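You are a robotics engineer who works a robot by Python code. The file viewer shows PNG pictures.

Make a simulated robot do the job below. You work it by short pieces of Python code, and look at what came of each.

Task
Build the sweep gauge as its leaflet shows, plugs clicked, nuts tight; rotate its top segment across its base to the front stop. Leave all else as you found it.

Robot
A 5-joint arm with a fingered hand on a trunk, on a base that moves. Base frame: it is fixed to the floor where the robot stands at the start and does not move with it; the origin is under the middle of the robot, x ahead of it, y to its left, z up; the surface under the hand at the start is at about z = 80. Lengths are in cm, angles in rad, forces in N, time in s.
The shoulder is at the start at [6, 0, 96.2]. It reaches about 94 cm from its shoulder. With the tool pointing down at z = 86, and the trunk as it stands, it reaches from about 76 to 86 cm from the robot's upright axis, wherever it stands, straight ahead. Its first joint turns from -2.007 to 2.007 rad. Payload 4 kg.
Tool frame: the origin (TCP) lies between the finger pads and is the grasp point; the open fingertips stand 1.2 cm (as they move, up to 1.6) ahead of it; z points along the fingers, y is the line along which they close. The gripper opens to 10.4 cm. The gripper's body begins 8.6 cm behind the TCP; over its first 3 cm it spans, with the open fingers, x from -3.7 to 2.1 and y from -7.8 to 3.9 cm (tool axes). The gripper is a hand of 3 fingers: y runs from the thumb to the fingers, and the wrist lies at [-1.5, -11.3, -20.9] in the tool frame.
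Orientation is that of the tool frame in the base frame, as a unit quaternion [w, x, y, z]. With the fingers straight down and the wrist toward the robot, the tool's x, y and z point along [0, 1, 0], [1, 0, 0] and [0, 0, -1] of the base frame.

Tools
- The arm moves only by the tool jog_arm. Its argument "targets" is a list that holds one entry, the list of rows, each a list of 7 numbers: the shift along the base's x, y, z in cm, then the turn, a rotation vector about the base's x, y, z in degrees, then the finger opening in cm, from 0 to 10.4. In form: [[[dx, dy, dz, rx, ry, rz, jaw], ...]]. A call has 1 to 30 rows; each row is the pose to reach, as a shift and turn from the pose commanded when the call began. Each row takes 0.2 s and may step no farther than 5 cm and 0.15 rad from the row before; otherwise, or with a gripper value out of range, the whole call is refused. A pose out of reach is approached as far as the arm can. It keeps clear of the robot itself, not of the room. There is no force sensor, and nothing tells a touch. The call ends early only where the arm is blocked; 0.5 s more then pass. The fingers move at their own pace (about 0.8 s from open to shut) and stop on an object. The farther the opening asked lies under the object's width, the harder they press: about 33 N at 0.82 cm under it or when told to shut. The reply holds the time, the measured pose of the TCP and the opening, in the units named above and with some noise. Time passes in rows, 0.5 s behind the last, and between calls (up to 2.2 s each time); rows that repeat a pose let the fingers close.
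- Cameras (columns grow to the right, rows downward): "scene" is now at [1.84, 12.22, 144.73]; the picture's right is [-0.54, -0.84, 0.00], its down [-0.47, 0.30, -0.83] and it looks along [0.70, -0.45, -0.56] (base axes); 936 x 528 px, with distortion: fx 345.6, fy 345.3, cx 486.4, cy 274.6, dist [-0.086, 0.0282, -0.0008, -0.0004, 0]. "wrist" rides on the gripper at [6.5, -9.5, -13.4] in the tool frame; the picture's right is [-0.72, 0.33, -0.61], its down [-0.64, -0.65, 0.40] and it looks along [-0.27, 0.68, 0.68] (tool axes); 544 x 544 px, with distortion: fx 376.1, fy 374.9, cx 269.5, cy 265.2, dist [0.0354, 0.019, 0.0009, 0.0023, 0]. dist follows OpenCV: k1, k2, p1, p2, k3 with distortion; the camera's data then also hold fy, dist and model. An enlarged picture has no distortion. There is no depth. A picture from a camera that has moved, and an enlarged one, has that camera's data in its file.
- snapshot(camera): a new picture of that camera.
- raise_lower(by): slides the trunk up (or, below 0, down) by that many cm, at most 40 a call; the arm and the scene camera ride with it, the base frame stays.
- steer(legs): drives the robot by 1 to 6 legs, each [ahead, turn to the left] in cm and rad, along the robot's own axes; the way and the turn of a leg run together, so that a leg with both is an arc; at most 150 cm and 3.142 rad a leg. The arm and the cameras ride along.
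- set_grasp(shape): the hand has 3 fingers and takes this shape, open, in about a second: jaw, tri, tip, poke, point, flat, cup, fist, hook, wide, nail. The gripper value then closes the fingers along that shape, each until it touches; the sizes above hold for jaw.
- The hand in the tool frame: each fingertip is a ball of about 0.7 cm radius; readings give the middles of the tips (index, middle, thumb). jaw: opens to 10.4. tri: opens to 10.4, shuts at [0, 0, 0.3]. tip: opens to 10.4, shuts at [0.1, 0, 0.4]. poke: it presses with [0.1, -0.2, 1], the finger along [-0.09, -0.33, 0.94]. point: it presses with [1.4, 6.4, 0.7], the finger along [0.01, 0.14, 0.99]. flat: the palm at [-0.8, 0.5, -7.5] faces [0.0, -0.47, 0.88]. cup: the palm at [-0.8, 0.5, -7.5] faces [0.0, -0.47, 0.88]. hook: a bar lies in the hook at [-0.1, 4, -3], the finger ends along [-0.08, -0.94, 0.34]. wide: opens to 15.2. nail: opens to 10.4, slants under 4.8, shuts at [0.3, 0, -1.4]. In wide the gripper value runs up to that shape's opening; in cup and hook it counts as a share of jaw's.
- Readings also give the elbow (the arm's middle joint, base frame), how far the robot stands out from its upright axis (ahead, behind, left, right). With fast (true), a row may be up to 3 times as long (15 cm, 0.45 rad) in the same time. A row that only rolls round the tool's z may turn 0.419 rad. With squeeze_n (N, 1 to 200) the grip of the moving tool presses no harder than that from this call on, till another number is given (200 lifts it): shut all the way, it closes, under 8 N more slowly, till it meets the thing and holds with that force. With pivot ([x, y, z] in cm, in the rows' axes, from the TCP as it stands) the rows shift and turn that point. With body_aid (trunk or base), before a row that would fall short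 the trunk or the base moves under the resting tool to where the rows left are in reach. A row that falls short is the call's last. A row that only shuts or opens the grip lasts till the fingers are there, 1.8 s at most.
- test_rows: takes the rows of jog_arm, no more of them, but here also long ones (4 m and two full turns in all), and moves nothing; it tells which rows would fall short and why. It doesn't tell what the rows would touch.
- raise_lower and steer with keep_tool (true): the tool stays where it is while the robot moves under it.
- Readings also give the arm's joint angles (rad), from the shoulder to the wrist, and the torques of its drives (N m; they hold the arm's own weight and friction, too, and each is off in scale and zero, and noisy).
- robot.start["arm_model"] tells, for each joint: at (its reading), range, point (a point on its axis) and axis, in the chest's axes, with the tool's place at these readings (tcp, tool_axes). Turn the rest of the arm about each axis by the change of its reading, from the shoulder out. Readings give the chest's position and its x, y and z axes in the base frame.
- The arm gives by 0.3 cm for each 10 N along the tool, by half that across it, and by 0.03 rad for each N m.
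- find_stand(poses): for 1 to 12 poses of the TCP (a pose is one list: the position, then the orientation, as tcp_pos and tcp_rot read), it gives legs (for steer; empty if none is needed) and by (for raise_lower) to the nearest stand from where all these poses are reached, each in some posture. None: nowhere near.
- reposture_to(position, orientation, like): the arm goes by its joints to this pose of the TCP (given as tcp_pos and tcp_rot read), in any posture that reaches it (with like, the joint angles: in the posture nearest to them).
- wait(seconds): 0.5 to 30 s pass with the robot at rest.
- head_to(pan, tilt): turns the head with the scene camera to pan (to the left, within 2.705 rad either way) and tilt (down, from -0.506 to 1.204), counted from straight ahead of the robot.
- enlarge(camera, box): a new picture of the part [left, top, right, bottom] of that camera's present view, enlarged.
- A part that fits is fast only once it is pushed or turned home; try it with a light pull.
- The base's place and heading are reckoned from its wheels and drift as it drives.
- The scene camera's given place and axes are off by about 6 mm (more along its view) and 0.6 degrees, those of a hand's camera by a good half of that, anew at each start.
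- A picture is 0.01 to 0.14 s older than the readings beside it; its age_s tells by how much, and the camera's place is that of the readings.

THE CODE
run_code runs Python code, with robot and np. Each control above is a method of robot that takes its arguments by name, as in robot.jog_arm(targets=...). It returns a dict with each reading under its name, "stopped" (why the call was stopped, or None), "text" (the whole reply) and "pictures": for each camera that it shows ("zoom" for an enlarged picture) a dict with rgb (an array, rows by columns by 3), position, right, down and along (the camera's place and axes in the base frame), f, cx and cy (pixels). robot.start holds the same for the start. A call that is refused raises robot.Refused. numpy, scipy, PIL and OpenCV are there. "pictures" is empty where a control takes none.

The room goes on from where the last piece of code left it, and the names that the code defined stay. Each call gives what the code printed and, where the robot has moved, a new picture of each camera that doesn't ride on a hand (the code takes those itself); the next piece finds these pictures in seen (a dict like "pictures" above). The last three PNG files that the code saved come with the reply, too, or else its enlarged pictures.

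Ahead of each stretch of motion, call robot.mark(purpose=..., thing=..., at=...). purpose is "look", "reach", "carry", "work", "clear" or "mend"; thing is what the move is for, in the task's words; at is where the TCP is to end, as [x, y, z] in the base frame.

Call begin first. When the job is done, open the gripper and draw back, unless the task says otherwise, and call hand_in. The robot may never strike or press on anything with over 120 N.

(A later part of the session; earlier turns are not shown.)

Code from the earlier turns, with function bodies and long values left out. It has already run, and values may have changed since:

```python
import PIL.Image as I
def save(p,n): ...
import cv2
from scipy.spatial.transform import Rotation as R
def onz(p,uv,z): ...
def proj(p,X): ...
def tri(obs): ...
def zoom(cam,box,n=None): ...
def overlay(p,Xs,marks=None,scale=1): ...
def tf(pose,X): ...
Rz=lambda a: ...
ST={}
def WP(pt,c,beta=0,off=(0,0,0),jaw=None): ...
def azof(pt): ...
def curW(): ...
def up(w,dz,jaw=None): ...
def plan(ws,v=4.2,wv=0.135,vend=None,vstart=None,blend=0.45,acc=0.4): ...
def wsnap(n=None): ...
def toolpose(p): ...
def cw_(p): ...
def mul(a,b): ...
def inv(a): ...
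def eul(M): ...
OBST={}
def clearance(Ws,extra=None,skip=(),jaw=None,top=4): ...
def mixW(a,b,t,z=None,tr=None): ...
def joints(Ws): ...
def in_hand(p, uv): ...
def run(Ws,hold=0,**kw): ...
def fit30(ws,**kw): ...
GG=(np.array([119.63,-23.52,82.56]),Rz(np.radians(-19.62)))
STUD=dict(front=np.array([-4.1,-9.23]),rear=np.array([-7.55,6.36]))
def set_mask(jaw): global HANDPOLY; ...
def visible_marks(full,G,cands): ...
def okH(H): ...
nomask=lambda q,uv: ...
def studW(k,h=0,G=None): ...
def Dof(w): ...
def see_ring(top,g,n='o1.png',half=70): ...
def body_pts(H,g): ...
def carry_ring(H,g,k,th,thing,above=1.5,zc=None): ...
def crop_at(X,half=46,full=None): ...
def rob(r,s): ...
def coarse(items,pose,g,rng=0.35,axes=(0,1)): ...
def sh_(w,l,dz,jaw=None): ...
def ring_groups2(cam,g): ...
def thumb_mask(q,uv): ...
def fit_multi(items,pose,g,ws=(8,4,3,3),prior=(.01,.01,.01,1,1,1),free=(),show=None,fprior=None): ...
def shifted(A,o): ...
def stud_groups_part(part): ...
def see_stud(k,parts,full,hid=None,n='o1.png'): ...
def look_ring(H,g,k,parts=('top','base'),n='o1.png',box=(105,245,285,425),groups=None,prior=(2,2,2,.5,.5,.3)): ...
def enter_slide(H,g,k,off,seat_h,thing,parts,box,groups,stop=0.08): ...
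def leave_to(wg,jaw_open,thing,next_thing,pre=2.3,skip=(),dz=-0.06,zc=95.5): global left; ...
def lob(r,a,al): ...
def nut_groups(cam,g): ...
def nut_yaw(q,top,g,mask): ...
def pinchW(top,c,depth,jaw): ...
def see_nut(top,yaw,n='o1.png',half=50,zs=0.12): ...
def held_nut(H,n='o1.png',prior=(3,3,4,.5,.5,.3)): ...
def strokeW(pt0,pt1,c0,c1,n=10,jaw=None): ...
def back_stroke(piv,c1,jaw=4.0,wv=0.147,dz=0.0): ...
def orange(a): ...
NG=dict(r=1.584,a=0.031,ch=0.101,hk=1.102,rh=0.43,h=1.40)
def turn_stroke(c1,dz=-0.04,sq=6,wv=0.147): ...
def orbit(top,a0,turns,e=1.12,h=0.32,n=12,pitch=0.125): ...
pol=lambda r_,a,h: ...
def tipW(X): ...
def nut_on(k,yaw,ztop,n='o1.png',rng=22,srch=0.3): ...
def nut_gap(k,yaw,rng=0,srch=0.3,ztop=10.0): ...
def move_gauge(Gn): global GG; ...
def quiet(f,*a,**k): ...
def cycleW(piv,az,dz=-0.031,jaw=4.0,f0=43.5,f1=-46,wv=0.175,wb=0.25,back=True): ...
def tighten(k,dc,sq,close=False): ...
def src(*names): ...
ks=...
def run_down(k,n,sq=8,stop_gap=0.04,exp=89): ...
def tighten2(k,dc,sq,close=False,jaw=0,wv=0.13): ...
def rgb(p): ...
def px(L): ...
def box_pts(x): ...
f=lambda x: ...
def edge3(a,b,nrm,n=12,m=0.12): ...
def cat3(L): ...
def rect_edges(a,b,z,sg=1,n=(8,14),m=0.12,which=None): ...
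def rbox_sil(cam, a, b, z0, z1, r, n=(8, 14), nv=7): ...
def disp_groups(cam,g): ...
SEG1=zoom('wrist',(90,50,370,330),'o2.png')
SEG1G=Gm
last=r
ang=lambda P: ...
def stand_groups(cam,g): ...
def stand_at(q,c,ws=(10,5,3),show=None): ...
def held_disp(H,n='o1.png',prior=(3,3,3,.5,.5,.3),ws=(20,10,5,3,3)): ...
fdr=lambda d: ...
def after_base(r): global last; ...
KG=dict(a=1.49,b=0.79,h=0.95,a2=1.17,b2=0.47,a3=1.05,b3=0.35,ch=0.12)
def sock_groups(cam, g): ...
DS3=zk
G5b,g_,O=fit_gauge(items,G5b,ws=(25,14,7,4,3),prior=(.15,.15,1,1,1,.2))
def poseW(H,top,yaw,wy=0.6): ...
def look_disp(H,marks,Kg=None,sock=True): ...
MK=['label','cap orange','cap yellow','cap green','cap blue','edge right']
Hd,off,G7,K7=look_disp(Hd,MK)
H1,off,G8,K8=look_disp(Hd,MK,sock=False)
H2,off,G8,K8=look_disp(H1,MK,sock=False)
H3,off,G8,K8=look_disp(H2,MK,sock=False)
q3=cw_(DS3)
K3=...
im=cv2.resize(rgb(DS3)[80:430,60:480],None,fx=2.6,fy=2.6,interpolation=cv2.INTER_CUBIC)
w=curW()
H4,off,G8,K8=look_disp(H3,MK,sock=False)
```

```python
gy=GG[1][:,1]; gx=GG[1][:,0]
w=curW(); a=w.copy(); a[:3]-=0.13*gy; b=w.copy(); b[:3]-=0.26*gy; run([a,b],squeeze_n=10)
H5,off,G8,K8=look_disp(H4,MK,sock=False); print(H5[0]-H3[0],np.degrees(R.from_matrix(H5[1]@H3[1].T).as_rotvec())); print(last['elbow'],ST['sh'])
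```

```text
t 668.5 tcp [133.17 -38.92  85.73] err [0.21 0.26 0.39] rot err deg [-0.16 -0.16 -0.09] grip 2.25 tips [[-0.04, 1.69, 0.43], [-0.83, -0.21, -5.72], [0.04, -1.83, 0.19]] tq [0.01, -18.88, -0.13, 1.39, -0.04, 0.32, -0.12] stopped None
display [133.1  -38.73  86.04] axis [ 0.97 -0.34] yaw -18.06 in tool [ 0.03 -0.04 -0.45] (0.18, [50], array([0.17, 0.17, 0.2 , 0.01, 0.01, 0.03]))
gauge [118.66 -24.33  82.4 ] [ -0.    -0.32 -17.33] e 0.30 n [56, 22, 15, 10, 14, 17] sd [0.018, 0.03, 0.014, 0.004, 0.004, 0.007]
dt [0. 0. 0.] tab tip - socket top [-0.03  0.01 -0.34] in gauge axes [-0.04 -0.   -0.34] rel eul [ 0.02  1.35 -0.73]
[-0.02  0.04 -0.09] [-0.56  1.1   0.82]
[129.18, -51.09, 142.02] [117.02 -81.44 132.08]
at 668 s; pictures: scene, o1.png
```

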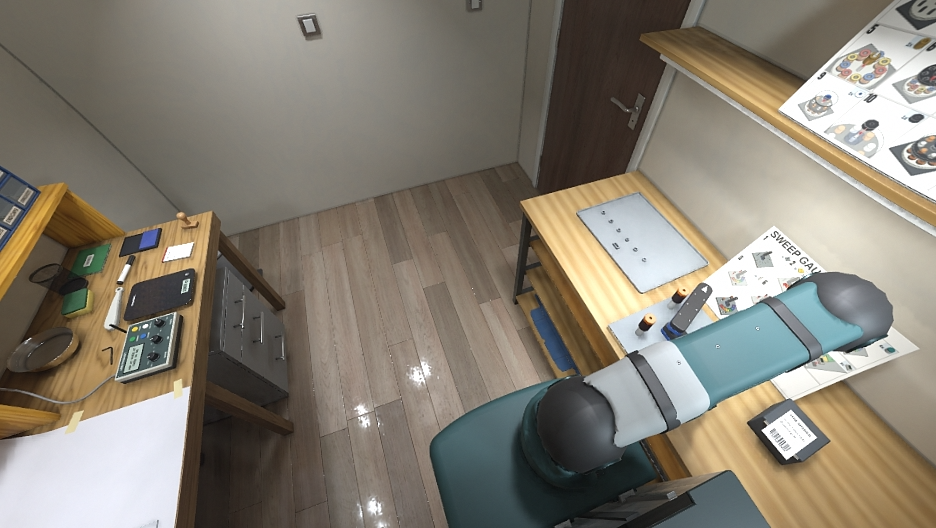

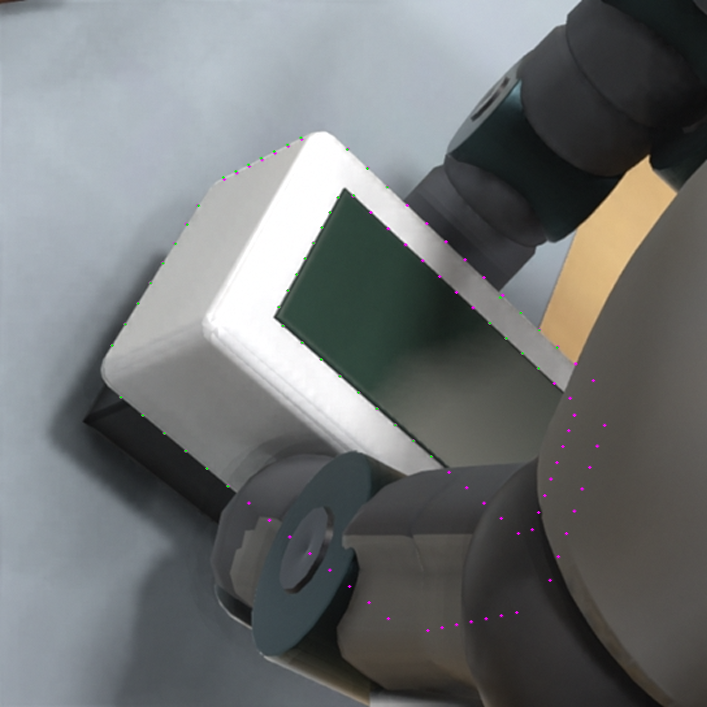

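```python
w=curW(); a=w.copy(); a[:3]+=0.2*gy+[0,0,-0.1]; b=w.copy(); b[:3]+=0.32*gy+[0,0,-0.3]; c=w.copy(); c[:3]+=0.32*gy+[0,0,-0.5]
robot.mark(purpose='work',thing='display',at=[float(x) for x in c[:3]])
run([a,b,c],squeeze_n=13)
H6,off,G8,K8=look_disp(H5,MK,sock=False); print(H6[0]-H3[0],np.degrees(R.from_matrix(H6[1]@H3[1].T).as_rotvec()))
```

```text
t 669.2 tcp [133.12 -38.77  85.37] err [0.07 0.1  0.53] rot err deg [-0.27 -0.14 -0.13] grip 2.26 tips [[-0.05, 1.71, 0.24], [-0.83, -0.21, -5.72], [0.03, -1.87, 0.24]] tq [-0.5, -17.23, -0.07, 0.11, -0.03, 0.3, -0.07] stopped None
display [133.   -38.68  85.82] axis [-0.07  0.97] yaw -17.58 in tool [ 0.05 -0.06 -0.52] (0.11, [50], array([0.17, 0.17, 0.19, 0.01, 0.01, 0.03]))
gauge [118.62 -24.34  82.4 ] [ -0.02  -0.25 -17.37] e 0.26 n [56, 23, 14, 11, 16, 18] sd [0.017, 0.029, 0.014, 0.004, 0.004, 0.007]
dt [0. 0. 0.] tab tip - socket top [-0.03  0.01 -0.54] in gauge axes [-0.04 -0.   -0.54] rel eul [-0.89 -0.11 -0.21]
[-0.    0.01 -0.16] [ 0.27 -0.42  0.27]
at 669 s; pictures: scene, o1.png
```

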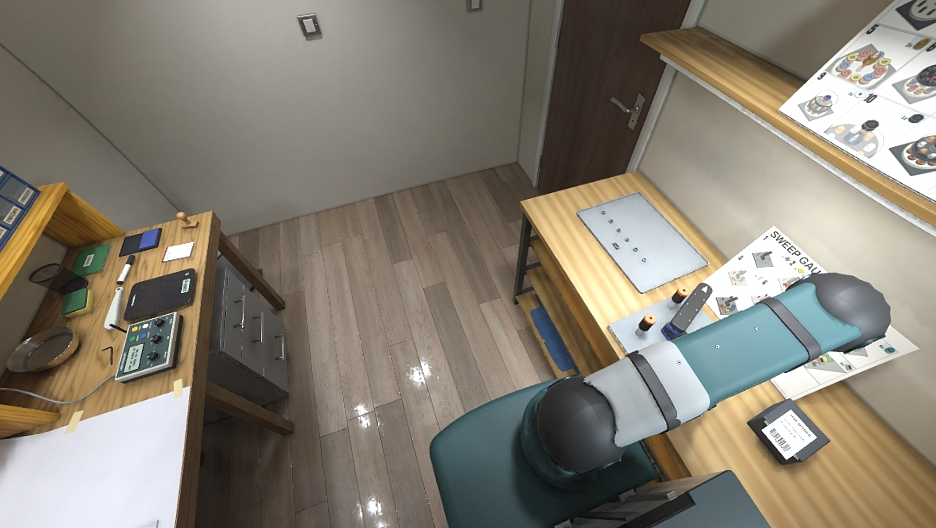

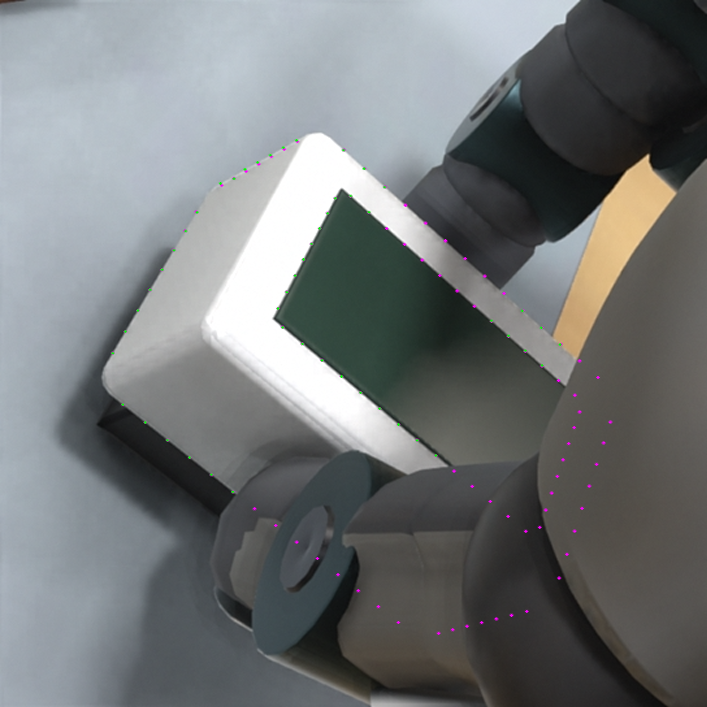

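```python
w=curW(); run([up(w,-0.25),up(w,-0.5),up(w,-0.7)],squeeze_n=19)
H7,off,G8,K8=look_disp(H6,MK,sock=False); print(H7[0]-H3[0],np.degrees(R.from_matrix(H7[1]@H3[1].T).as_rotvec()))
```

```text
t 670.0 tcp [133.06 -38.71  84.83] err [0.01 0.16 0.69] rot err deg [-0.14 -0.04 -0.02] grip 2.14 tips [[-0.04, 1.56, 0.29], [-0.83, -0.21, -5.72], [-0.07, -1.82, 0.23]] tq [-1.66, -12.86, 0.0, 0.15, -0.04, 0.67, -0.02] stopped None
display [132.93 -38.7   85.47] axis [-0.03  0.4 ] yaw -16.04 in tool [ 0.01 -0.13 -0.59] (0.1, [48], array([0.17, 0.16, 0.19, 0.01, 0.01, 0.03]))
gauge [118.54 -24.34  82.43] [ -0.    -0.26 -17.35] e 0.27 n [56, 20, 16, 12, 15, 17] sd [0.017, 0.032, 0.015, 0.004, 0.004, 0.007]
dt [0. 0. 0.] tab tip - socket top [-0.02  0.01 -0.93] in gauge axes [-0.03  0.   -0.93] rel eul [-0.37  0.12  1.31]
[-0.04 -0.05 -0.22] [-0.23 -0.18 -1.21]
at 670 s; pictures: scene, o1.png
```

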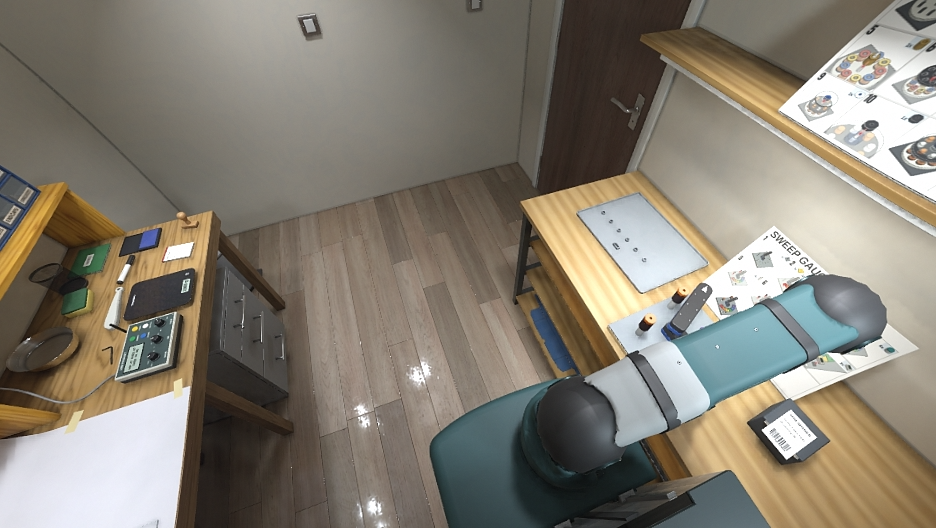

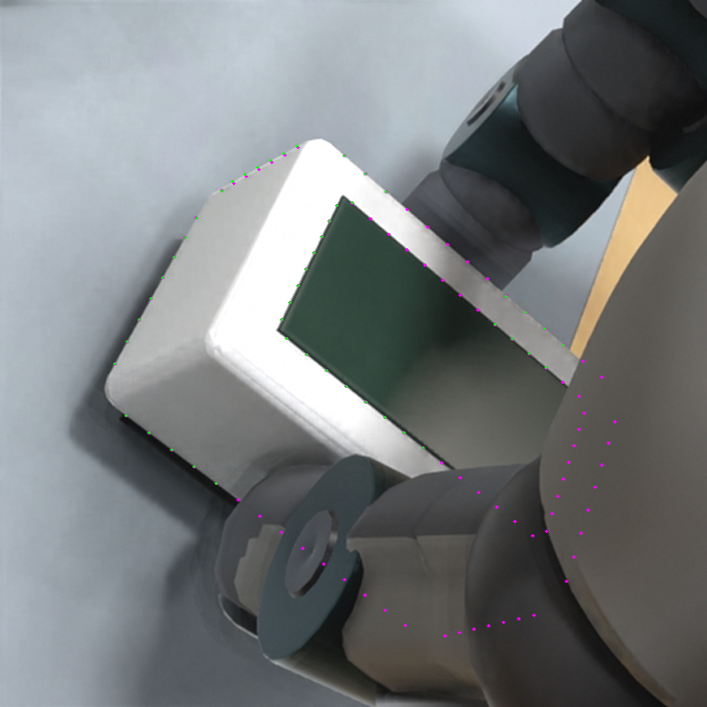

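```python
w=curW(); run([up(w,-0.15),up(w,-0.28)],squeeze_n=23)
H8,off,G8,K8=look_disp(H7,MK,sock=False); print(H8[0]-H3[0],np.degrees(R.from_matrix(H8[1]@H3[1].T).as_rotvec()))
```

```text
t 670.5 tcp [133.07 -38.71  84.78] err [0.02 0.16 0.92] rot err deg [-0.16 -0.16 -0.01] grip 2.22 tips [[-0.04, 1.56, 0.29], [-0.83, -0.21, -5.72], [-0.07, -1.82, 0.23]] tq [0.53, -10.53, -0.14, 0.32, -0.04, 0.94, -0.23] stopped None
display [132.94 -38.73  85.48] axis [-0.11  0.21] yaw -16.05 in tool [ 0.01 -0.16 -0.64] (0.13, [48], array([0.17, 0.16, 0.2 , 0.02, 0.01, 0.03]))
gauge [118.55 -24.35  82.43] [  0.03  -0.29 -17.35] e 0.23 n [56, 20, 15, 12, 15, 17] sd [0.018, 0.035, 0.015, 0.004, 0.004, 0.008]
dt [0. 0. 0.] tab tip - socket top [-0.03  0.01 -0.92] in gauge axes [-0.03  0.   -0.92] rel eul [-0.2   0.12  1.3 ]
[-0.04 -0.08 -0.28] [-0.43 -0.17 -1.2 ]
at 671 s; pictures: scene, o1.png
```

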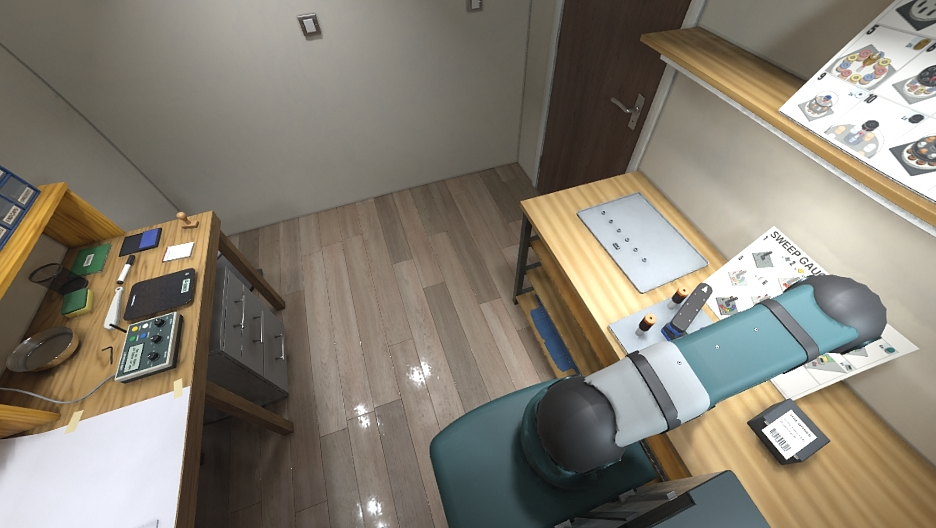

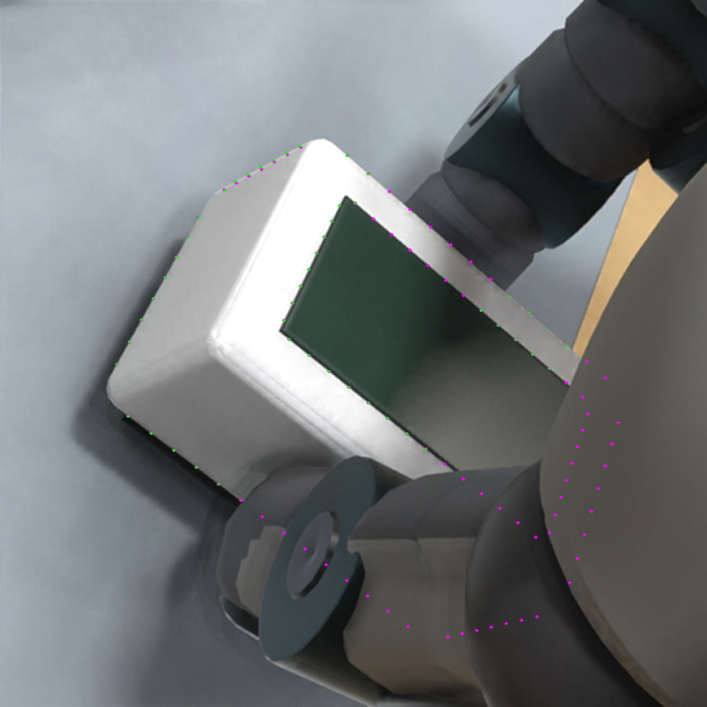

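```python
w=curW(); run([up(w,0.5),up(w,1.0),up(w,1.27)],squeeze_n=14)
H9,off,G8,K8=look_disp(H8,MK,sock=False); print(H9[0]-H3[0],np.degrees(R.from_matrix(H9[1]@H3[1].T).as_rotvec()))
```

```text
t 671.6 tcp [133.09 -38.64  85.16] err [0.04 0.23 0.03] rot err deg [-0.37 -0.01 -0.02] grip 2.1 tips [[0.06, 1.71, 0.39], [-0.83, -0.21, -5.72], [-0.07, -1.82, 0.23]] tq [-0.43, -27.1, 0.05, -0.32, -0.04, -0.88, 0.04] stopped None
display [133.03 -38.72  85.5 ] axis [-0.06  0.43] yaw -16.16 in tool [ 0.05 -0.1  -0.43] (0.1, [51], array([0.17, 0.17, 0.18, 0.01, 0.01, 0.02]))
gauge [118.67 -24.32  82.45] [ -0.03  -0.28 -17.45] e 0.26 n [56, 22, 16, 12, 15, 18] sd [0.017, 0.029, 0.014, 0.004, 0.004, 0.007]
dt [0. 0. 0.] tab tip - socket top [-0.03  0.   -0.91] in gauge axes [-0.03 -0.01 -0.91] rel eul [-0.36  0.1   1.29]
[-0.   -0.03 -0.07] [-0.49 -0.18 -1.18]
at 672 s; pictures: scene, o1.png
```

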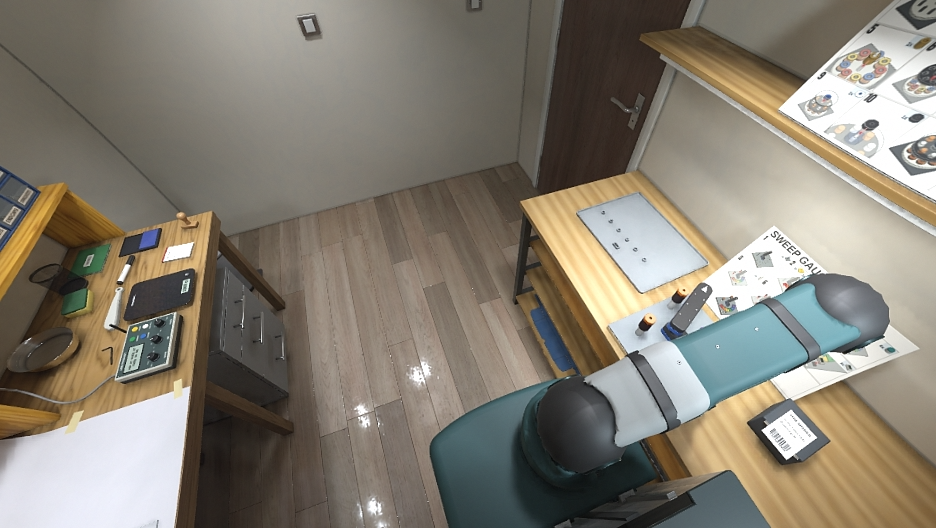

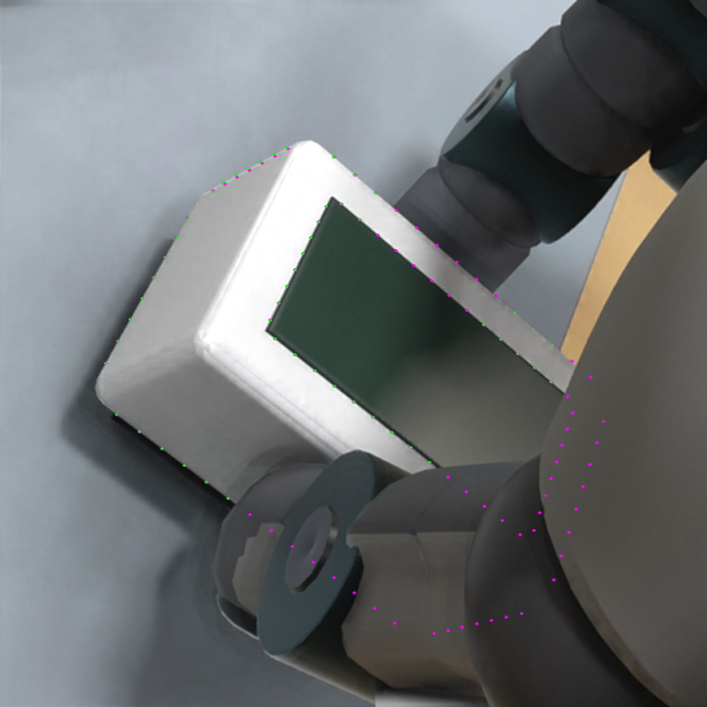

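```python
qS=cw_(SEG1)
for zt in (7.4,7.5):
    X=tf(inv(SEG1G),onz(qS,[(155,139),(215,152),(188,244),(248,251),(222,355),(283,354),(150,38),(151,86),(183,94)],SEG1G[0][2]+zt))
    mid=np.array([(X[0]+X[1])/2,(X[2]+X[3])/2,(X[4]+X[5])/2,X[6],(X[7]+X[8])/2]); print(zt,mid[:,:2].round(2).tolist(),np.degrees(np.arctan2(mid[:,1],mid[:,0])).round(2))
print({k:OBST[k] for k in ('leaf0','leaf1','leaf2','top','lower','nutR','nutF')})
full=wsnap('w.png'); e=toolpose(full)[0]-ST['p']; print(e,GG[0],G8[0])
```

```text
7.4 [[-4.09, 11.78], [-2.25, 7.02], [-0.46, 2.37], [-6.23, 17.16], [-5.18, 14.5]] [109.14 107.78 101.   109.96 109.65]
7.5 [[-4.13, 11.66], [-2.31, 6.92], [-0.53, 2.3], [-6.27, 17.01], [-5.22, 14.37]] [109.52 108.43 102.87 110.22 109.97]
{'leaf0': ('c', array([115.38,   0.29]), array([154.94, -13.81]), 2, 84), 'leaf1': ('c', array([116.72,   4.06]), array([156.28, -10.04]), 2, 94), 'leaf2': ('c', array([118.74,   9.71]), array([158.3 ,  -4.39]), 2, 104), 'top': ('c', array([118.49, -25.26]), array([117.79,  -8.48]), 2.3, np.float64(90.06)), 'lower': ('c', array([117.99, -24.62]), array([123.01, -26.16]), 2.25, np.float64(86.21000000000001)), 'nutR': ('c', array([113.15, -16.24]), array([113.15, -16.24]), 1.65, 92.4), 'nutF': ('c', array([111.84, -32.22]), array([111.84, -32.22]), 1.65, 92.35)}
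[ 0.09  0.23 -0.06] [118.47 -24.76  82.56] [118.67 -24.32  82.45]
at 672 s; pictures: w.png
```

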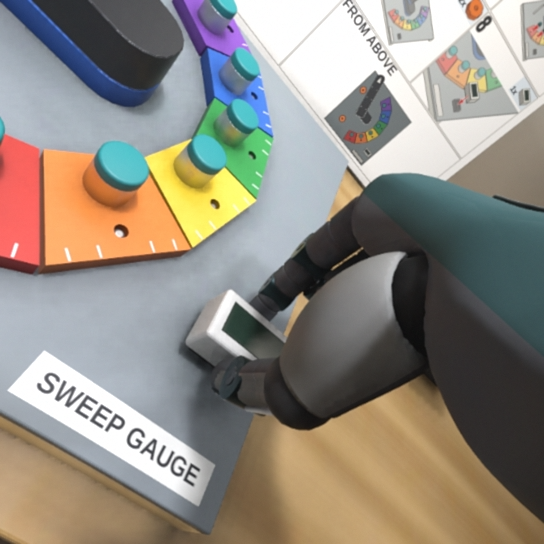

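```python
move_gauge((np.array([118.56,-24.55,82.56]),Rz(np.radians(-17.37))))
def gW(p): return tf(GG,[p])[0]
def seg_pt(al,rho,s,z=6.9,o=(0.2,0)):
    a=np.radians(al); return np.array([o[0]+rho*np.cos(a)-s*np.sin(a),o[1]+rho*np.sin(a)+s*np.cos(a),z])
def set_top(al): OBST['top']=('c',gW(seg_pt(al,0,0))[:2],gW(seg_pt(al,16.4,0))[:2],2.3,90.06)
set_top(111.3); OBST['disp']=('c',gW([17.1,-9.44,0])[:2],gW([19.0,-9.44,0])[:2],1.35,85.55)
def tipW(pg,dphi=0,jaw=0):
    p=gW(pg); return WP(p,azof(p)+dphi,jaw=jaw)
ws0=tipW(seg_pt(111.3,15.3,3.75)); print(ws0,Dof(ws0)); clearance([up(ws0,h) for h in (4,3,2,1,0)],top=5)
w=curW(); a=up(w,-0.1); a[5]=4.4; wt=up(ws0,4.5); wt[5]=0.6
keep=dict(ST); ST['p']=a[:3].copy(); ST['jaw']=4.4
b=up(a,8.5); m=mixW(b,wt,0.7,96.0); m[5]=1.5
pl,fast=fit30([b,m,wt],vend=0.7); ST.update(keep); clearance(pl,skip=('disp',),top=5); clearance(pl[:4]); joints(pl); print(pl.round(1),fast)
```

```text
[113.96  -9.6   89.46  -0.92  -0.02   0.  ] 64.34112336886312
clear: [('top', (0.5, 4, 6)), ('nutR', (0.9, 4, 3)), ('roR', (1.7, 4, 1)), ('studR', (2.4, 4, 3)), ('spR', (4.1, 4, 0))]
clear: [('nutR', (1.8, 10, 0)), ('roR', (2.9, 10, 0)), ('top', (2.9, 11, 0)), ('studR', (3.2, 9, 0)), ('in yellow', (5.9, 0, 6))]
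clear: [('disp', (1.1, 0, 0)), ('in yellow', (5.9, 0, 6)), ('in orange', (7.3, 0, 5)), ('in green', (8.1, 3, 5))]
q min [ 1.19  0.93  1.11 -0.7  -0.09] max [ 1.6   1.28  2.14  0.11 -0.02] D 39.8..63.0
[[133.1 -38.9  87.1  -0.9  -0.1   4.4]
 [132.9 -38.7  90.8  -0.9  -0.1   4.4]
 [130.9 -35.6  93.3  -0.9  -0.1   3.9]
 [128.5 -31.9  94.3  -0.9  -0.1   3.4]
 [126.1 -28.2  94.8  -0.9  -0.1   2.9]
 [123.6 -24.4  95.2  -0.9  -0.1   2.4]
 [121.4 -21.   95.5  -0.9  -0.1   1.9]
 [119.4 -17.9  95.5  -0.9  -0.    1.5]
 [117.7 -15.4  95.3  -0.9  -0.    1.2]
 [116.4 -13.3  94.8  -0.9  -0.    1. ]
 [115.3 -11.6  94.4  -0.9  -0.    0.8]
 [114.5 -10.4  94.1  -0.9  -0.    0.7]
 [114.   -9.6  94.   -0.9  -0.    0.6]] False
at 672 s; pictures: none, as the robot has not moved
```

```python
robot.mark(purpose='clear',thing='display',at=[float(x) for x in b[:3]])
run([a]); m=mixW(b,wt,0.78,97.3); m[5]=1.2; wt[5]=0.3
pl,fast=fit30([b,m,wt],vend=0.7); clearance(pl,top=4)
robot.mark(purpose='reach',thing='top segment',at=[float(x) for x in ws0[:3]])
run(pl,squeeze_n=8); set_mask(0.3); full=wsnap('w.png'); full9=full
zoom('wrist',(100,230,330,460),'o1.png'); SEG2=zoom('wrist',(100,230,330,460))
```

```text
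t 672.3 tcp [133.1  -38.61  85.19] err [0.05 0.26 0.16] rot err deg [-0.36 -0.01 -0.13] grip 2.82 tips [[0.11, 2.09, 0.41], [-0.83, -0.21, -5.72], [-0.16, -2.31, 0.28]] tq [-0.22, -25.62, -0.2, -0.17, -0.03, -0.53, -0.01] stopped None
clear: [('disp', (1.1, 0, 0)), ('nutR', (2.2, 10, 0)), ('top', (2.9, 12, 0)), ('roR', (3.5, 10, 0))]
t 675.6 tcp [114.14  -9.61  94.12] err [ 0.18 -0.01  0.16] rot err deg [-0.24 -0.18 -0.03] grip 0.61 tips [[0.08, 0.72, 0.38], [-0.85, -0.38, -4.8], [-0.06, -0.75, 0.12]] tq [-0.84, -33.56, -0.1, -3.89, -0.05, -0.53, 0.01] stopped None
at 676 s; pictures: scene, w.png, o1.png
```

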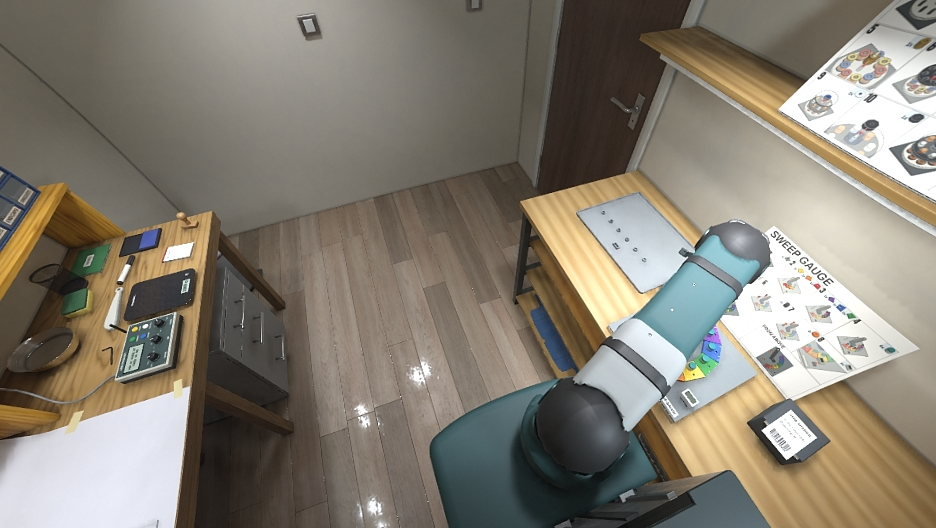

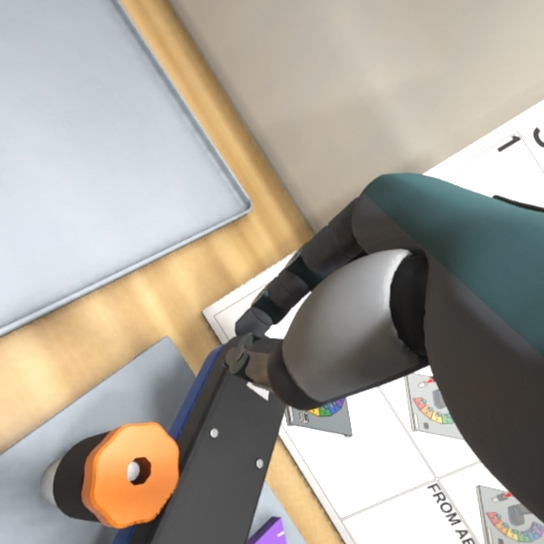

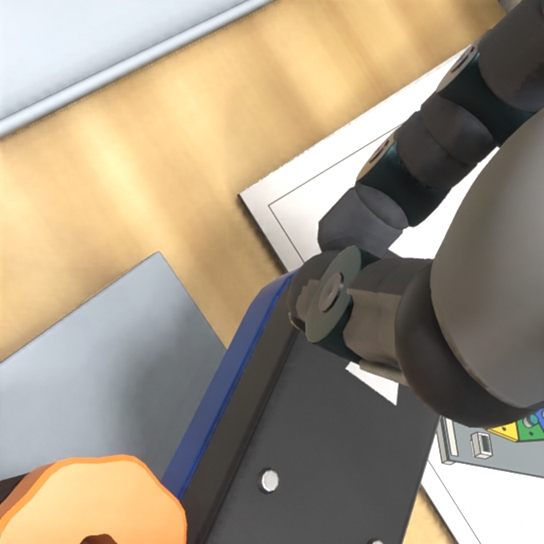

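```python
zs=zoom('scene',(640,330,780,430),'o2.png')
top=studW('rear',9.72); z=crop_at(top-[0,0,0.5],70,full9); it=[(cw_(z),nut_groups,in_hand)]
Pq=coarse(it,(top,Rz(np.radians(12.4))),NG,rng=0.4); Pq,_=fit_multi(it,Pq,NG,ws=(12,6,3,3),prior=(.3,.3,6,.5,.5,.3)); e=toolpose(z)[0]-ST['p']
print('nut',Pq[0],Pq[0]-top,'tool err',e,eul(Pq[1]),fit_multi.info[:2])
G9=(GG[0]+Pq[0]-top,GG[1]); G1=(SEG1G[0]+SEG1G[1]@np.array([0.09,-0.04,0.12]),SEG1G[1])
def in_g(q,G):
    q2=dict(q); q2['position']=tf(inv(G),[q['position']])[0]
    for k in('right','down','along'): q2[k]=G[1].T@np.array(q[k])
    return q2
qa_,qb_=in_g(cw_(SEG1),G1),in_g(cw_(SEG2),G9)
for ua,ub in (((155,139),(269,480)),((151,86),(346,368)),((183,94),(396,404))):
    X,r_=tri([(qa_,ua),(qb_,ub)]); print(X.round(2),np.round(r_,2))
pts=[gW(seg_pt(111.3,r_,2.25,z_)) +(Pq[0]-top) for r_ in np.arange(9,17,0.5) for z_ in (3.8,7.1)]
I.fromarray(overlay(cw_(SEG2),[pts,[ws0[:3]+e-[0,0,0.5]]],None,1.3)).save('o1.png')
```

```text
nut [113.06 -15.82  92.45] [-0.22  0.19  0.17] tool err [-0.07  0.01  0.11] [-0.06 -0.02 12.86] (0.17, [134])
[-5.83 10.61  7.84] [0.01 0.01]
[-6.19 13.75  7.64] [0.02 0.02]
[-4.72 14.33  7.67] [0.03 0.03]
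at 676 s; pictures: o2.png, o1.png
```

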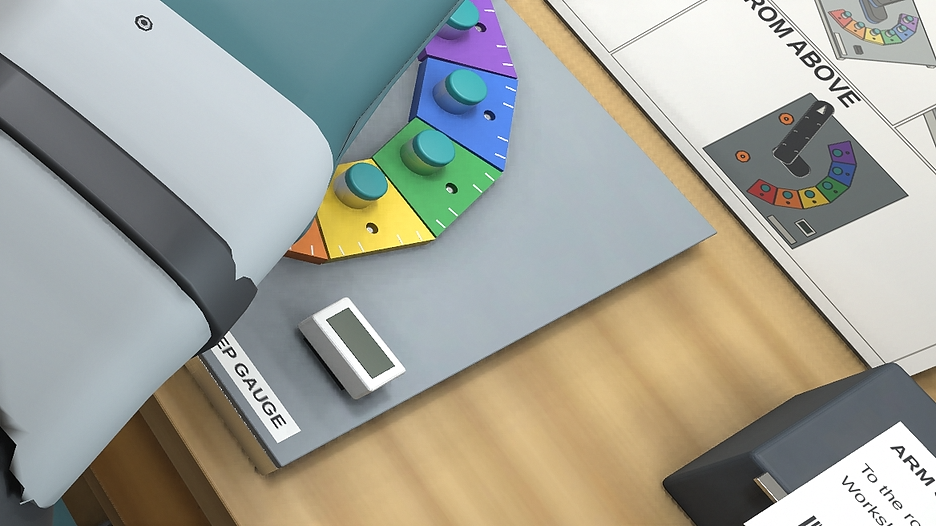

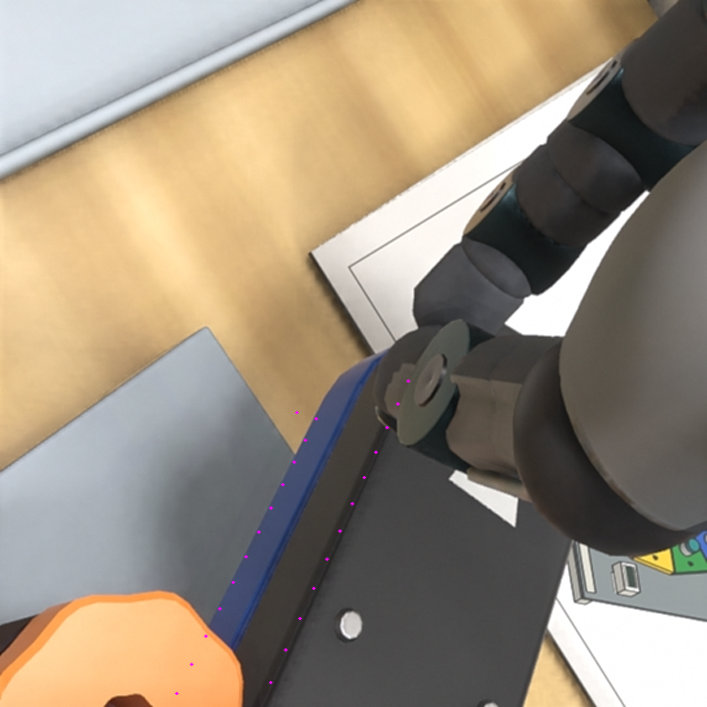

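```python
move_gauge((GG[0]+[-0.1,0.1,0],GG[1]))
def seg_pt(al,rho,s,z=7.0,o=(0,0)):
    a=np.radians(al); return np.array([o[0]+rho*np.cos(a)-s*np.sin(a),o[1]+rho*np.sin(a)+s*np.cos(a),z])
set_top(111.2); OBST['top']=OBST['top'][:4]+(90.25,)
ws0=tipW(seg_pt(111.2,15.3,3.85),jaw=0.3); p1=plan([up(ws0,2),ws0],vend=0.8); clearance(p1,top=4)
Ws=[tipW(seg_pt(111.2,15.3,3.1),jaw=0.3)]+[tipW(seg_pt(a_,np.interp(a_,[76,111.2],[13.2,15.3]),3.1),jaw=0.3) for a_ in np.linspace(111.2,76,9)[1:]]
robot.mark(purpose='reach',thing='top segment',at=[float(x) for x in ws0[:3]])
run(p1)
p2=plan(Ws,v=1.6,blend=0,vstart=0.4); clearance(p2,skip=('top',),top=4); joints(p2); print(len(p2))
robot.mark(purpose='work',thing='top segment',at=[float(x) for x in gW(seg_pt(-91.9,13,3.05))])
run(p2); full=wsnap('w.png')
top=studW('rear',9.72); z=crop_at(top-[0,0,0.5],90,full); save(z,'o1.png')
zs2=zoom('scene',(640,330,780,430),'o2.png')
```

```text
clear: [('top', (0.6, 3, 6)), ('nutR', (0.9, 3, 3)), ('roR', (1.6, 3, 1)), ('studR', (2.4, 3, 3))]
t 676.8 tcp [113.71  -9.28  89.65] err [0.11 0.16 0.09] rot err deg [-0.25  0.04 -0.2 ] grip 0.25 tips [[0.08, 0.89, 0.48], [-0.85, -0.38, -4.8], [0.01, -0.91, 0.24]] tq [-0.43, -34.01, -0.13, -3.99, -0.06, -0.68, 0.0] stopped None
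clear: [('nutR', (1.0, 0, 3)), ('roR', (1.7, 0, 1)), ('studR', (2.5, 0, 3)), ('spR', (4.1, 0, 0))]
q min [ 1.19  1.34  1.    0.02 -0.03] max [ 1.31  1.4   1.13  0.09 -0.02] D 62.6..64.5
9
t 679.2 tcp [122.76 -11.39  89.69] err [0.08 0.18 0.13] rot err deg [-0.09 -0.15 -0.07] grip 0.24 tips [[0.08, 0.89, 0.48], [-0.85, -0.38, -4.8], [0.01, -0.91, 0.24]] tq [0.39, -33.19, -0.15, -3.77, -0.03, -0.5, -0.07] stopped None
at 679 s; pictures: scene, w.png, o1.png, o2.png
```

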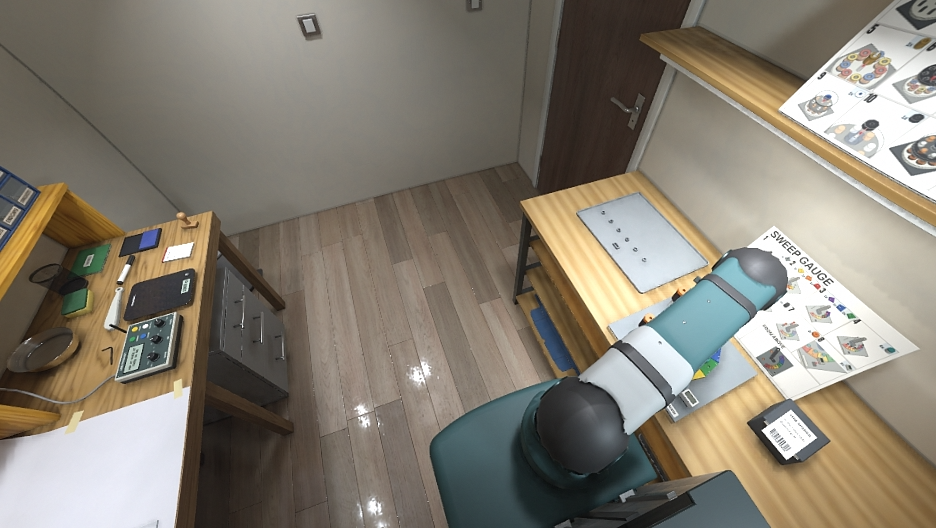

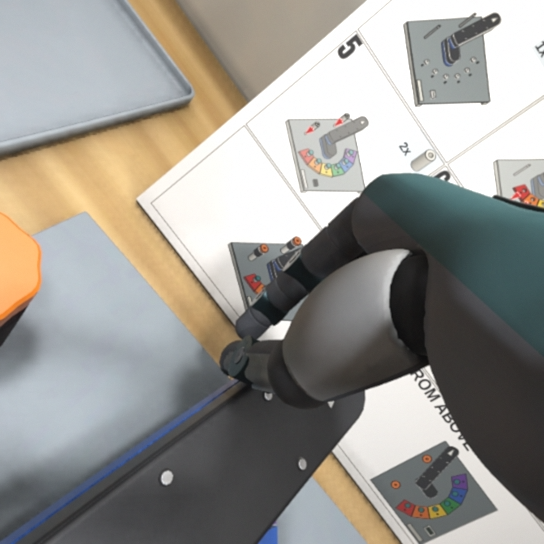

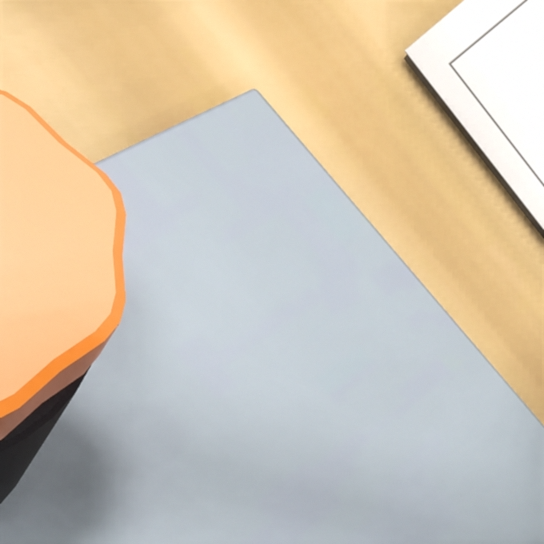

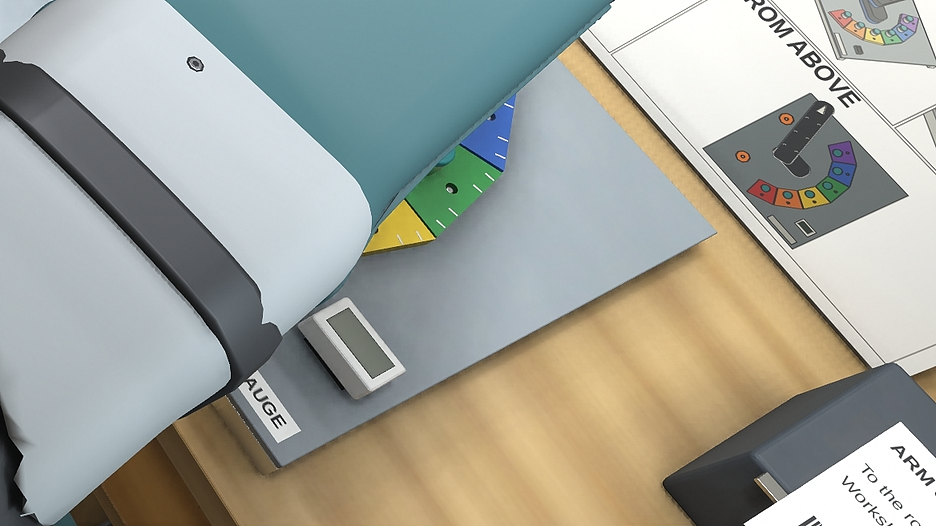

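```python
Ws=[tipW(seg_pt(a_,13.2,3.1),jaw=0.3) for a_ in np.linspace(76,-79,32)[1:]]
p3=plan(Ws,v=2.0,blend=0,vstart=0.5,vend=0.4); clearance(p3,skip=('top',),top=5); joints(p3); print(len(p3))
run(p3); full=wsnap('w.png'); print(visible_marks(full,GG,ks))
```

```text
clear: [('in purple', (2.7, 3, 0)), ('in blue', (2.7, 6, 0)), ('in green', (2.8, 9, 0)), ('in yellow', (2.8, 13, 5)), ('in orange', (2.8, 16, 5))]
q min [ 1.32  1.04  1.14 -0.72 -0.04] max [ 1.5   1.34  2.18  0.01 -0.03] D 38.9..62.4
23
t 684.3 tcp [120.23 -37.74  89.76] err [0.15 0.17 0.2 ] rot err deg [-0.19 -0.36 -0.  ] grip 0.32 tips [[0.1, 0.81, 0.45], [-0.9, -0.42, -4.71], [0.01, -0.91, 0.24]] tq [-1.23, -23.81, -0.32, -0.16, -0.08, -0.56, 0.08] stopped None
['cap red', 'cap purple', 'label', 'edge front', 'edge right', 'edge rear']
at 684 s; pictures: scene, w.png
```

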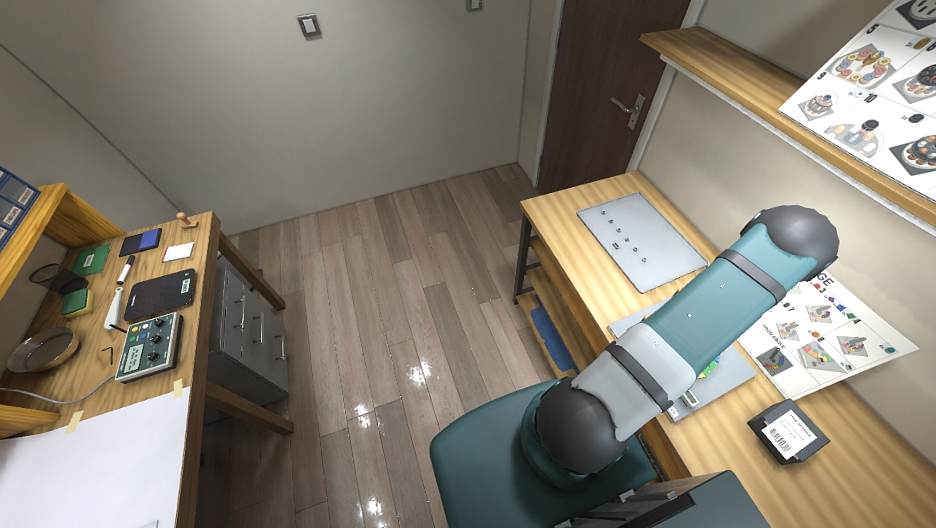

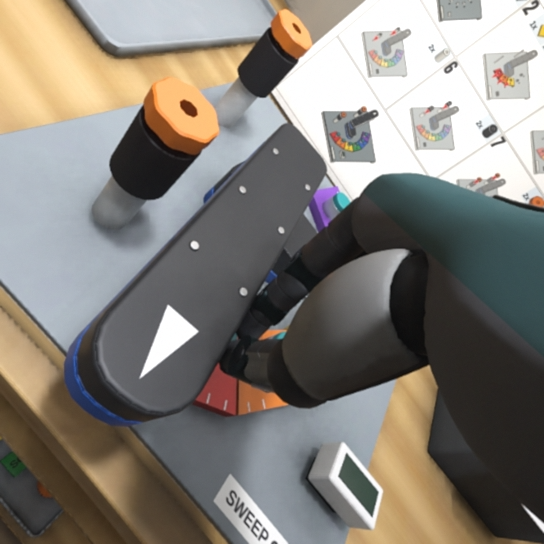

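```python
def nut_at(k,full,half=62):
    top=studW(k,9.72); z=crop_at(top-[0,0,0.5],half,full); it=[(cw_(z),nut_groups,in_hand)]
    Pq=coarse(it,(top,Rz(np.radians(12.8))),NG,rng=0.4); Pq,_=fit_multi(it,Pq,NG,ws=(12,6,3,3),prior=(.3,.3,6,.5,.5,.3)); print(k,Pq[0],Pq[0]-top,'yaw %.1f'%eul(Pq[1])[2],fit_multi.info[:2]); return Pq
def blob(q,uv,rad=7,thr=150):
    im=rgb(q).astype(float).mean(2); x,y=np.round(uv).astype(int); sub=im[y-rad:y+rad+1,x-rad:x+rad+1]; m=sub>thr; yy,xx=np.nonzero(m); return np.array([x-rad+xx.mean(),y-rad+yy.mean()])
def seg_angle(full,scr):
    Nf=nut_at('front',full); Nr=nut_at('rear',full,46); d=Nr[0]-Nf[0]; d0=np.array(STUD['rear'])-STUD['front']
    yaw=np.arctan2(d[1],d[0])-np.arctan2(d0[1],d0[0]); Rg=Rz(yaw); G=(Nf[0]-Rg@[*STUD['front'],9.72],Rg)
    q=cw_(full); uv=np.array([blob(q,u) for u in scr]); X=tf(inv(G),onz(q,uv,G[0][2]+7.84))[:,:2]; mid=(X[0::2]+X[1::2])/2
    print('gauge',G[0],np.degrees(yaw),'mids',mid.round(2).tolist(),'pair widths',np.linalg.norm(X[0::2]-X[1::2],axis=1).round(2))
    dd=mid[-1]-mid[0]; al=np.arctan2(dd[1],dd[0]); u=dd/np.linalg.norm(dd); s=np.array(STUD['front'])-mid[1]; dist=abs(u[0]*s[1]-u[1]*s[0])
    print('angle %.1f (radial %.1f)'%(np.degrees(al),np.degrees(np.arctan2(mid[-1][1],mid[-1][0]))),'axis to stud %.2f'%dist,'gap %.2f'%(dist-2.25-1.584)); return np.degrees(al),dist,G
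al,dist,G10=seg_angle(full,[(276,151),(307,187),(242,190),(281,230),(195,245),(244,291)])
zoom('wrist',(90,110,250,270),'o1.png')
```

```text
front [111.82 -31.85  92.33] [0.02 0.02 0.05] yaw 13.6 (0.13, [75])
rear [113.2  -15.96  92.29] [ 0.02 -0.06  0.01] yaw 12.7 (0.18, [134])
gauge [118.48 -24.43  82.61] -17.401318459891343 mids [[0.31, -2.11], [1.2, -6.87], [2.11, -11.73]] pair widths [2.97 2.96 2.97]
angle -79.4 (radial -79.8) axis to stud 5.66 gap 1.82
at 684 s; pictures: o1.png
```

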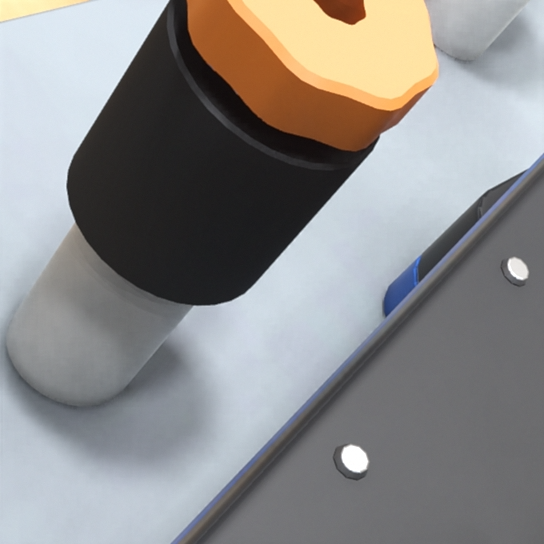

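```python
def screws_px(full,al,G):
    return [proj(cw_(full),tf(G,[seg_pt(al,r_,s_,7.84)]))[0] for r_ in (2.15,7.0,11.9) for s_ in (-1.485,1.485)]
Ws=[tipW(seg_pt(a_,13.2,3.1),jaw=0.3) for a_ in np.linspace(-79,-88,4)[1:]]
run(plan(Ws,v=0.8,blend=0,vend=0.3)); full=wsnap('w.png')
al,dist,G10=seg_angle(full,screws_px(full,-89.2,G10)); zoom('wrist',(100,130,260,290),'o1.png')
```

```text
t 685.5 tcp [118.14 -37.82  89.7 ] err [0.19 0.18 0.14] rot err deg [-0.1  -0.01 -0.27] grip 0.31 tips [[0.03, 0.89, 0.47], [-0.9, -0.42, -4.71], [0.01, -0.91, 0.24]] tq [-2.38, -23.07, -0.1, -0.01, -0.05, -0.42, 0.07] stopped None
front [111.74 -31.85  92.29] [-0.05  0.03  0.01] yaw 13.6 (0.11, [89])
rear [113.14 -15.98  92.26] [-0.04 -0.07 -0.02] yaw 12.6 (0.14, [139])
gauge [118.42 -24.43  82.57] -17.441467201195714 mids [[-0.06, -2.18], [-0.06, -6.99], [-0.03, -11.93]] pair widths [2.98 2.98 2.95]
angle -89.8 (radial -90.1) axis to stud 4.09 gap 0.26
at 686 s; pictures: scene, w.png, o1.png
```

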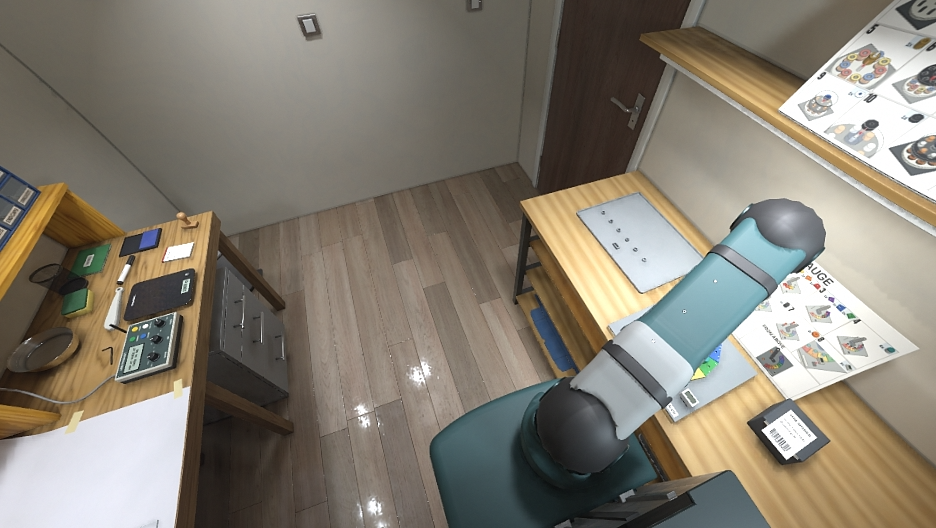

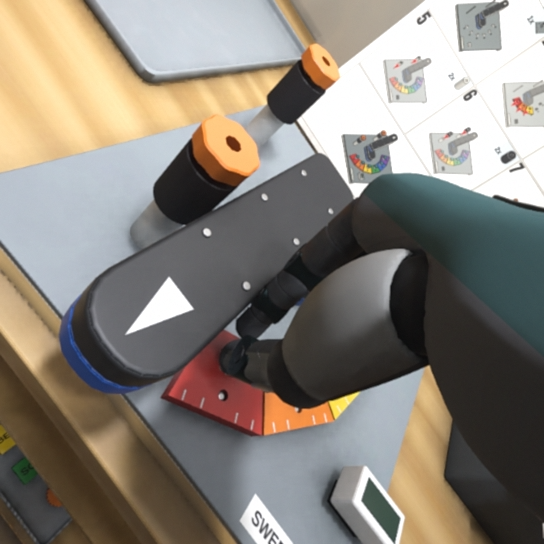

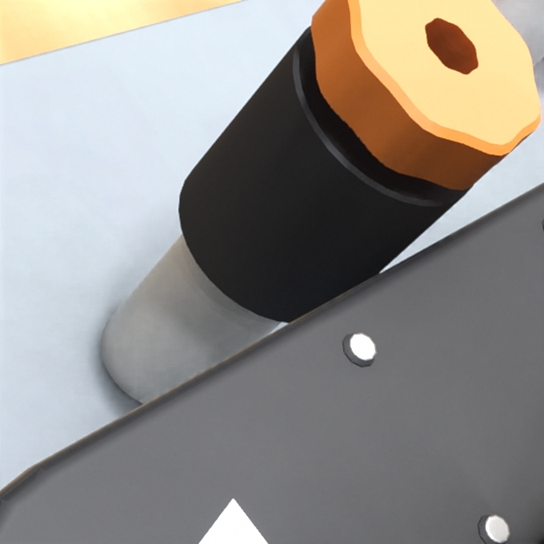

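```python
Ws=[tipW(seg_pt(a_,13.2,3.1),jaw=0.3) for a_ in (-88.8,-89.5,-90.1)]
run(Ws); full=wsnap('w.png')
al,dist,G11=seg_angle(full,screws_px(full,-91.2,G10)); zoom('wrist',(110,130,270,290),'o1.png')
```

```text
t 686.5 tcp [117.99 -37.92  89.65] err [0.54 0.05 0.09] rot err deg [-0.1   0.1  -0.69] grip 0.49 tips [[0.13, 0.78, 0.39], [-0.9, -0.42, -4.71], [0.01, -0.91, 0.24]] tq [-7.68, -21.66, -0.17, -0.15, -0.04, -0.49, 0.37] stopped None
front [111.86 -31.85  92.33] [0.06 0.03 0.05] yaw 13.7 (0.12, [104])
rear [113.21 -15.93  92.29] [ 0.03 -0.03  0.01] yaw 12.7 (0.14, [138])
gauge [118.51 -24.41  82.61] -17.302102600581744 mids [[-0.07, -2.13], [-0.06, -6.99], [-0.09, -11.93]] pair widths [2.98 2.98 2.98]
angle -90.2 (radial -90.4) axis to stud 4.08 gap 0.24
at 687 s; pictures: scene, w.png, o1.png
```

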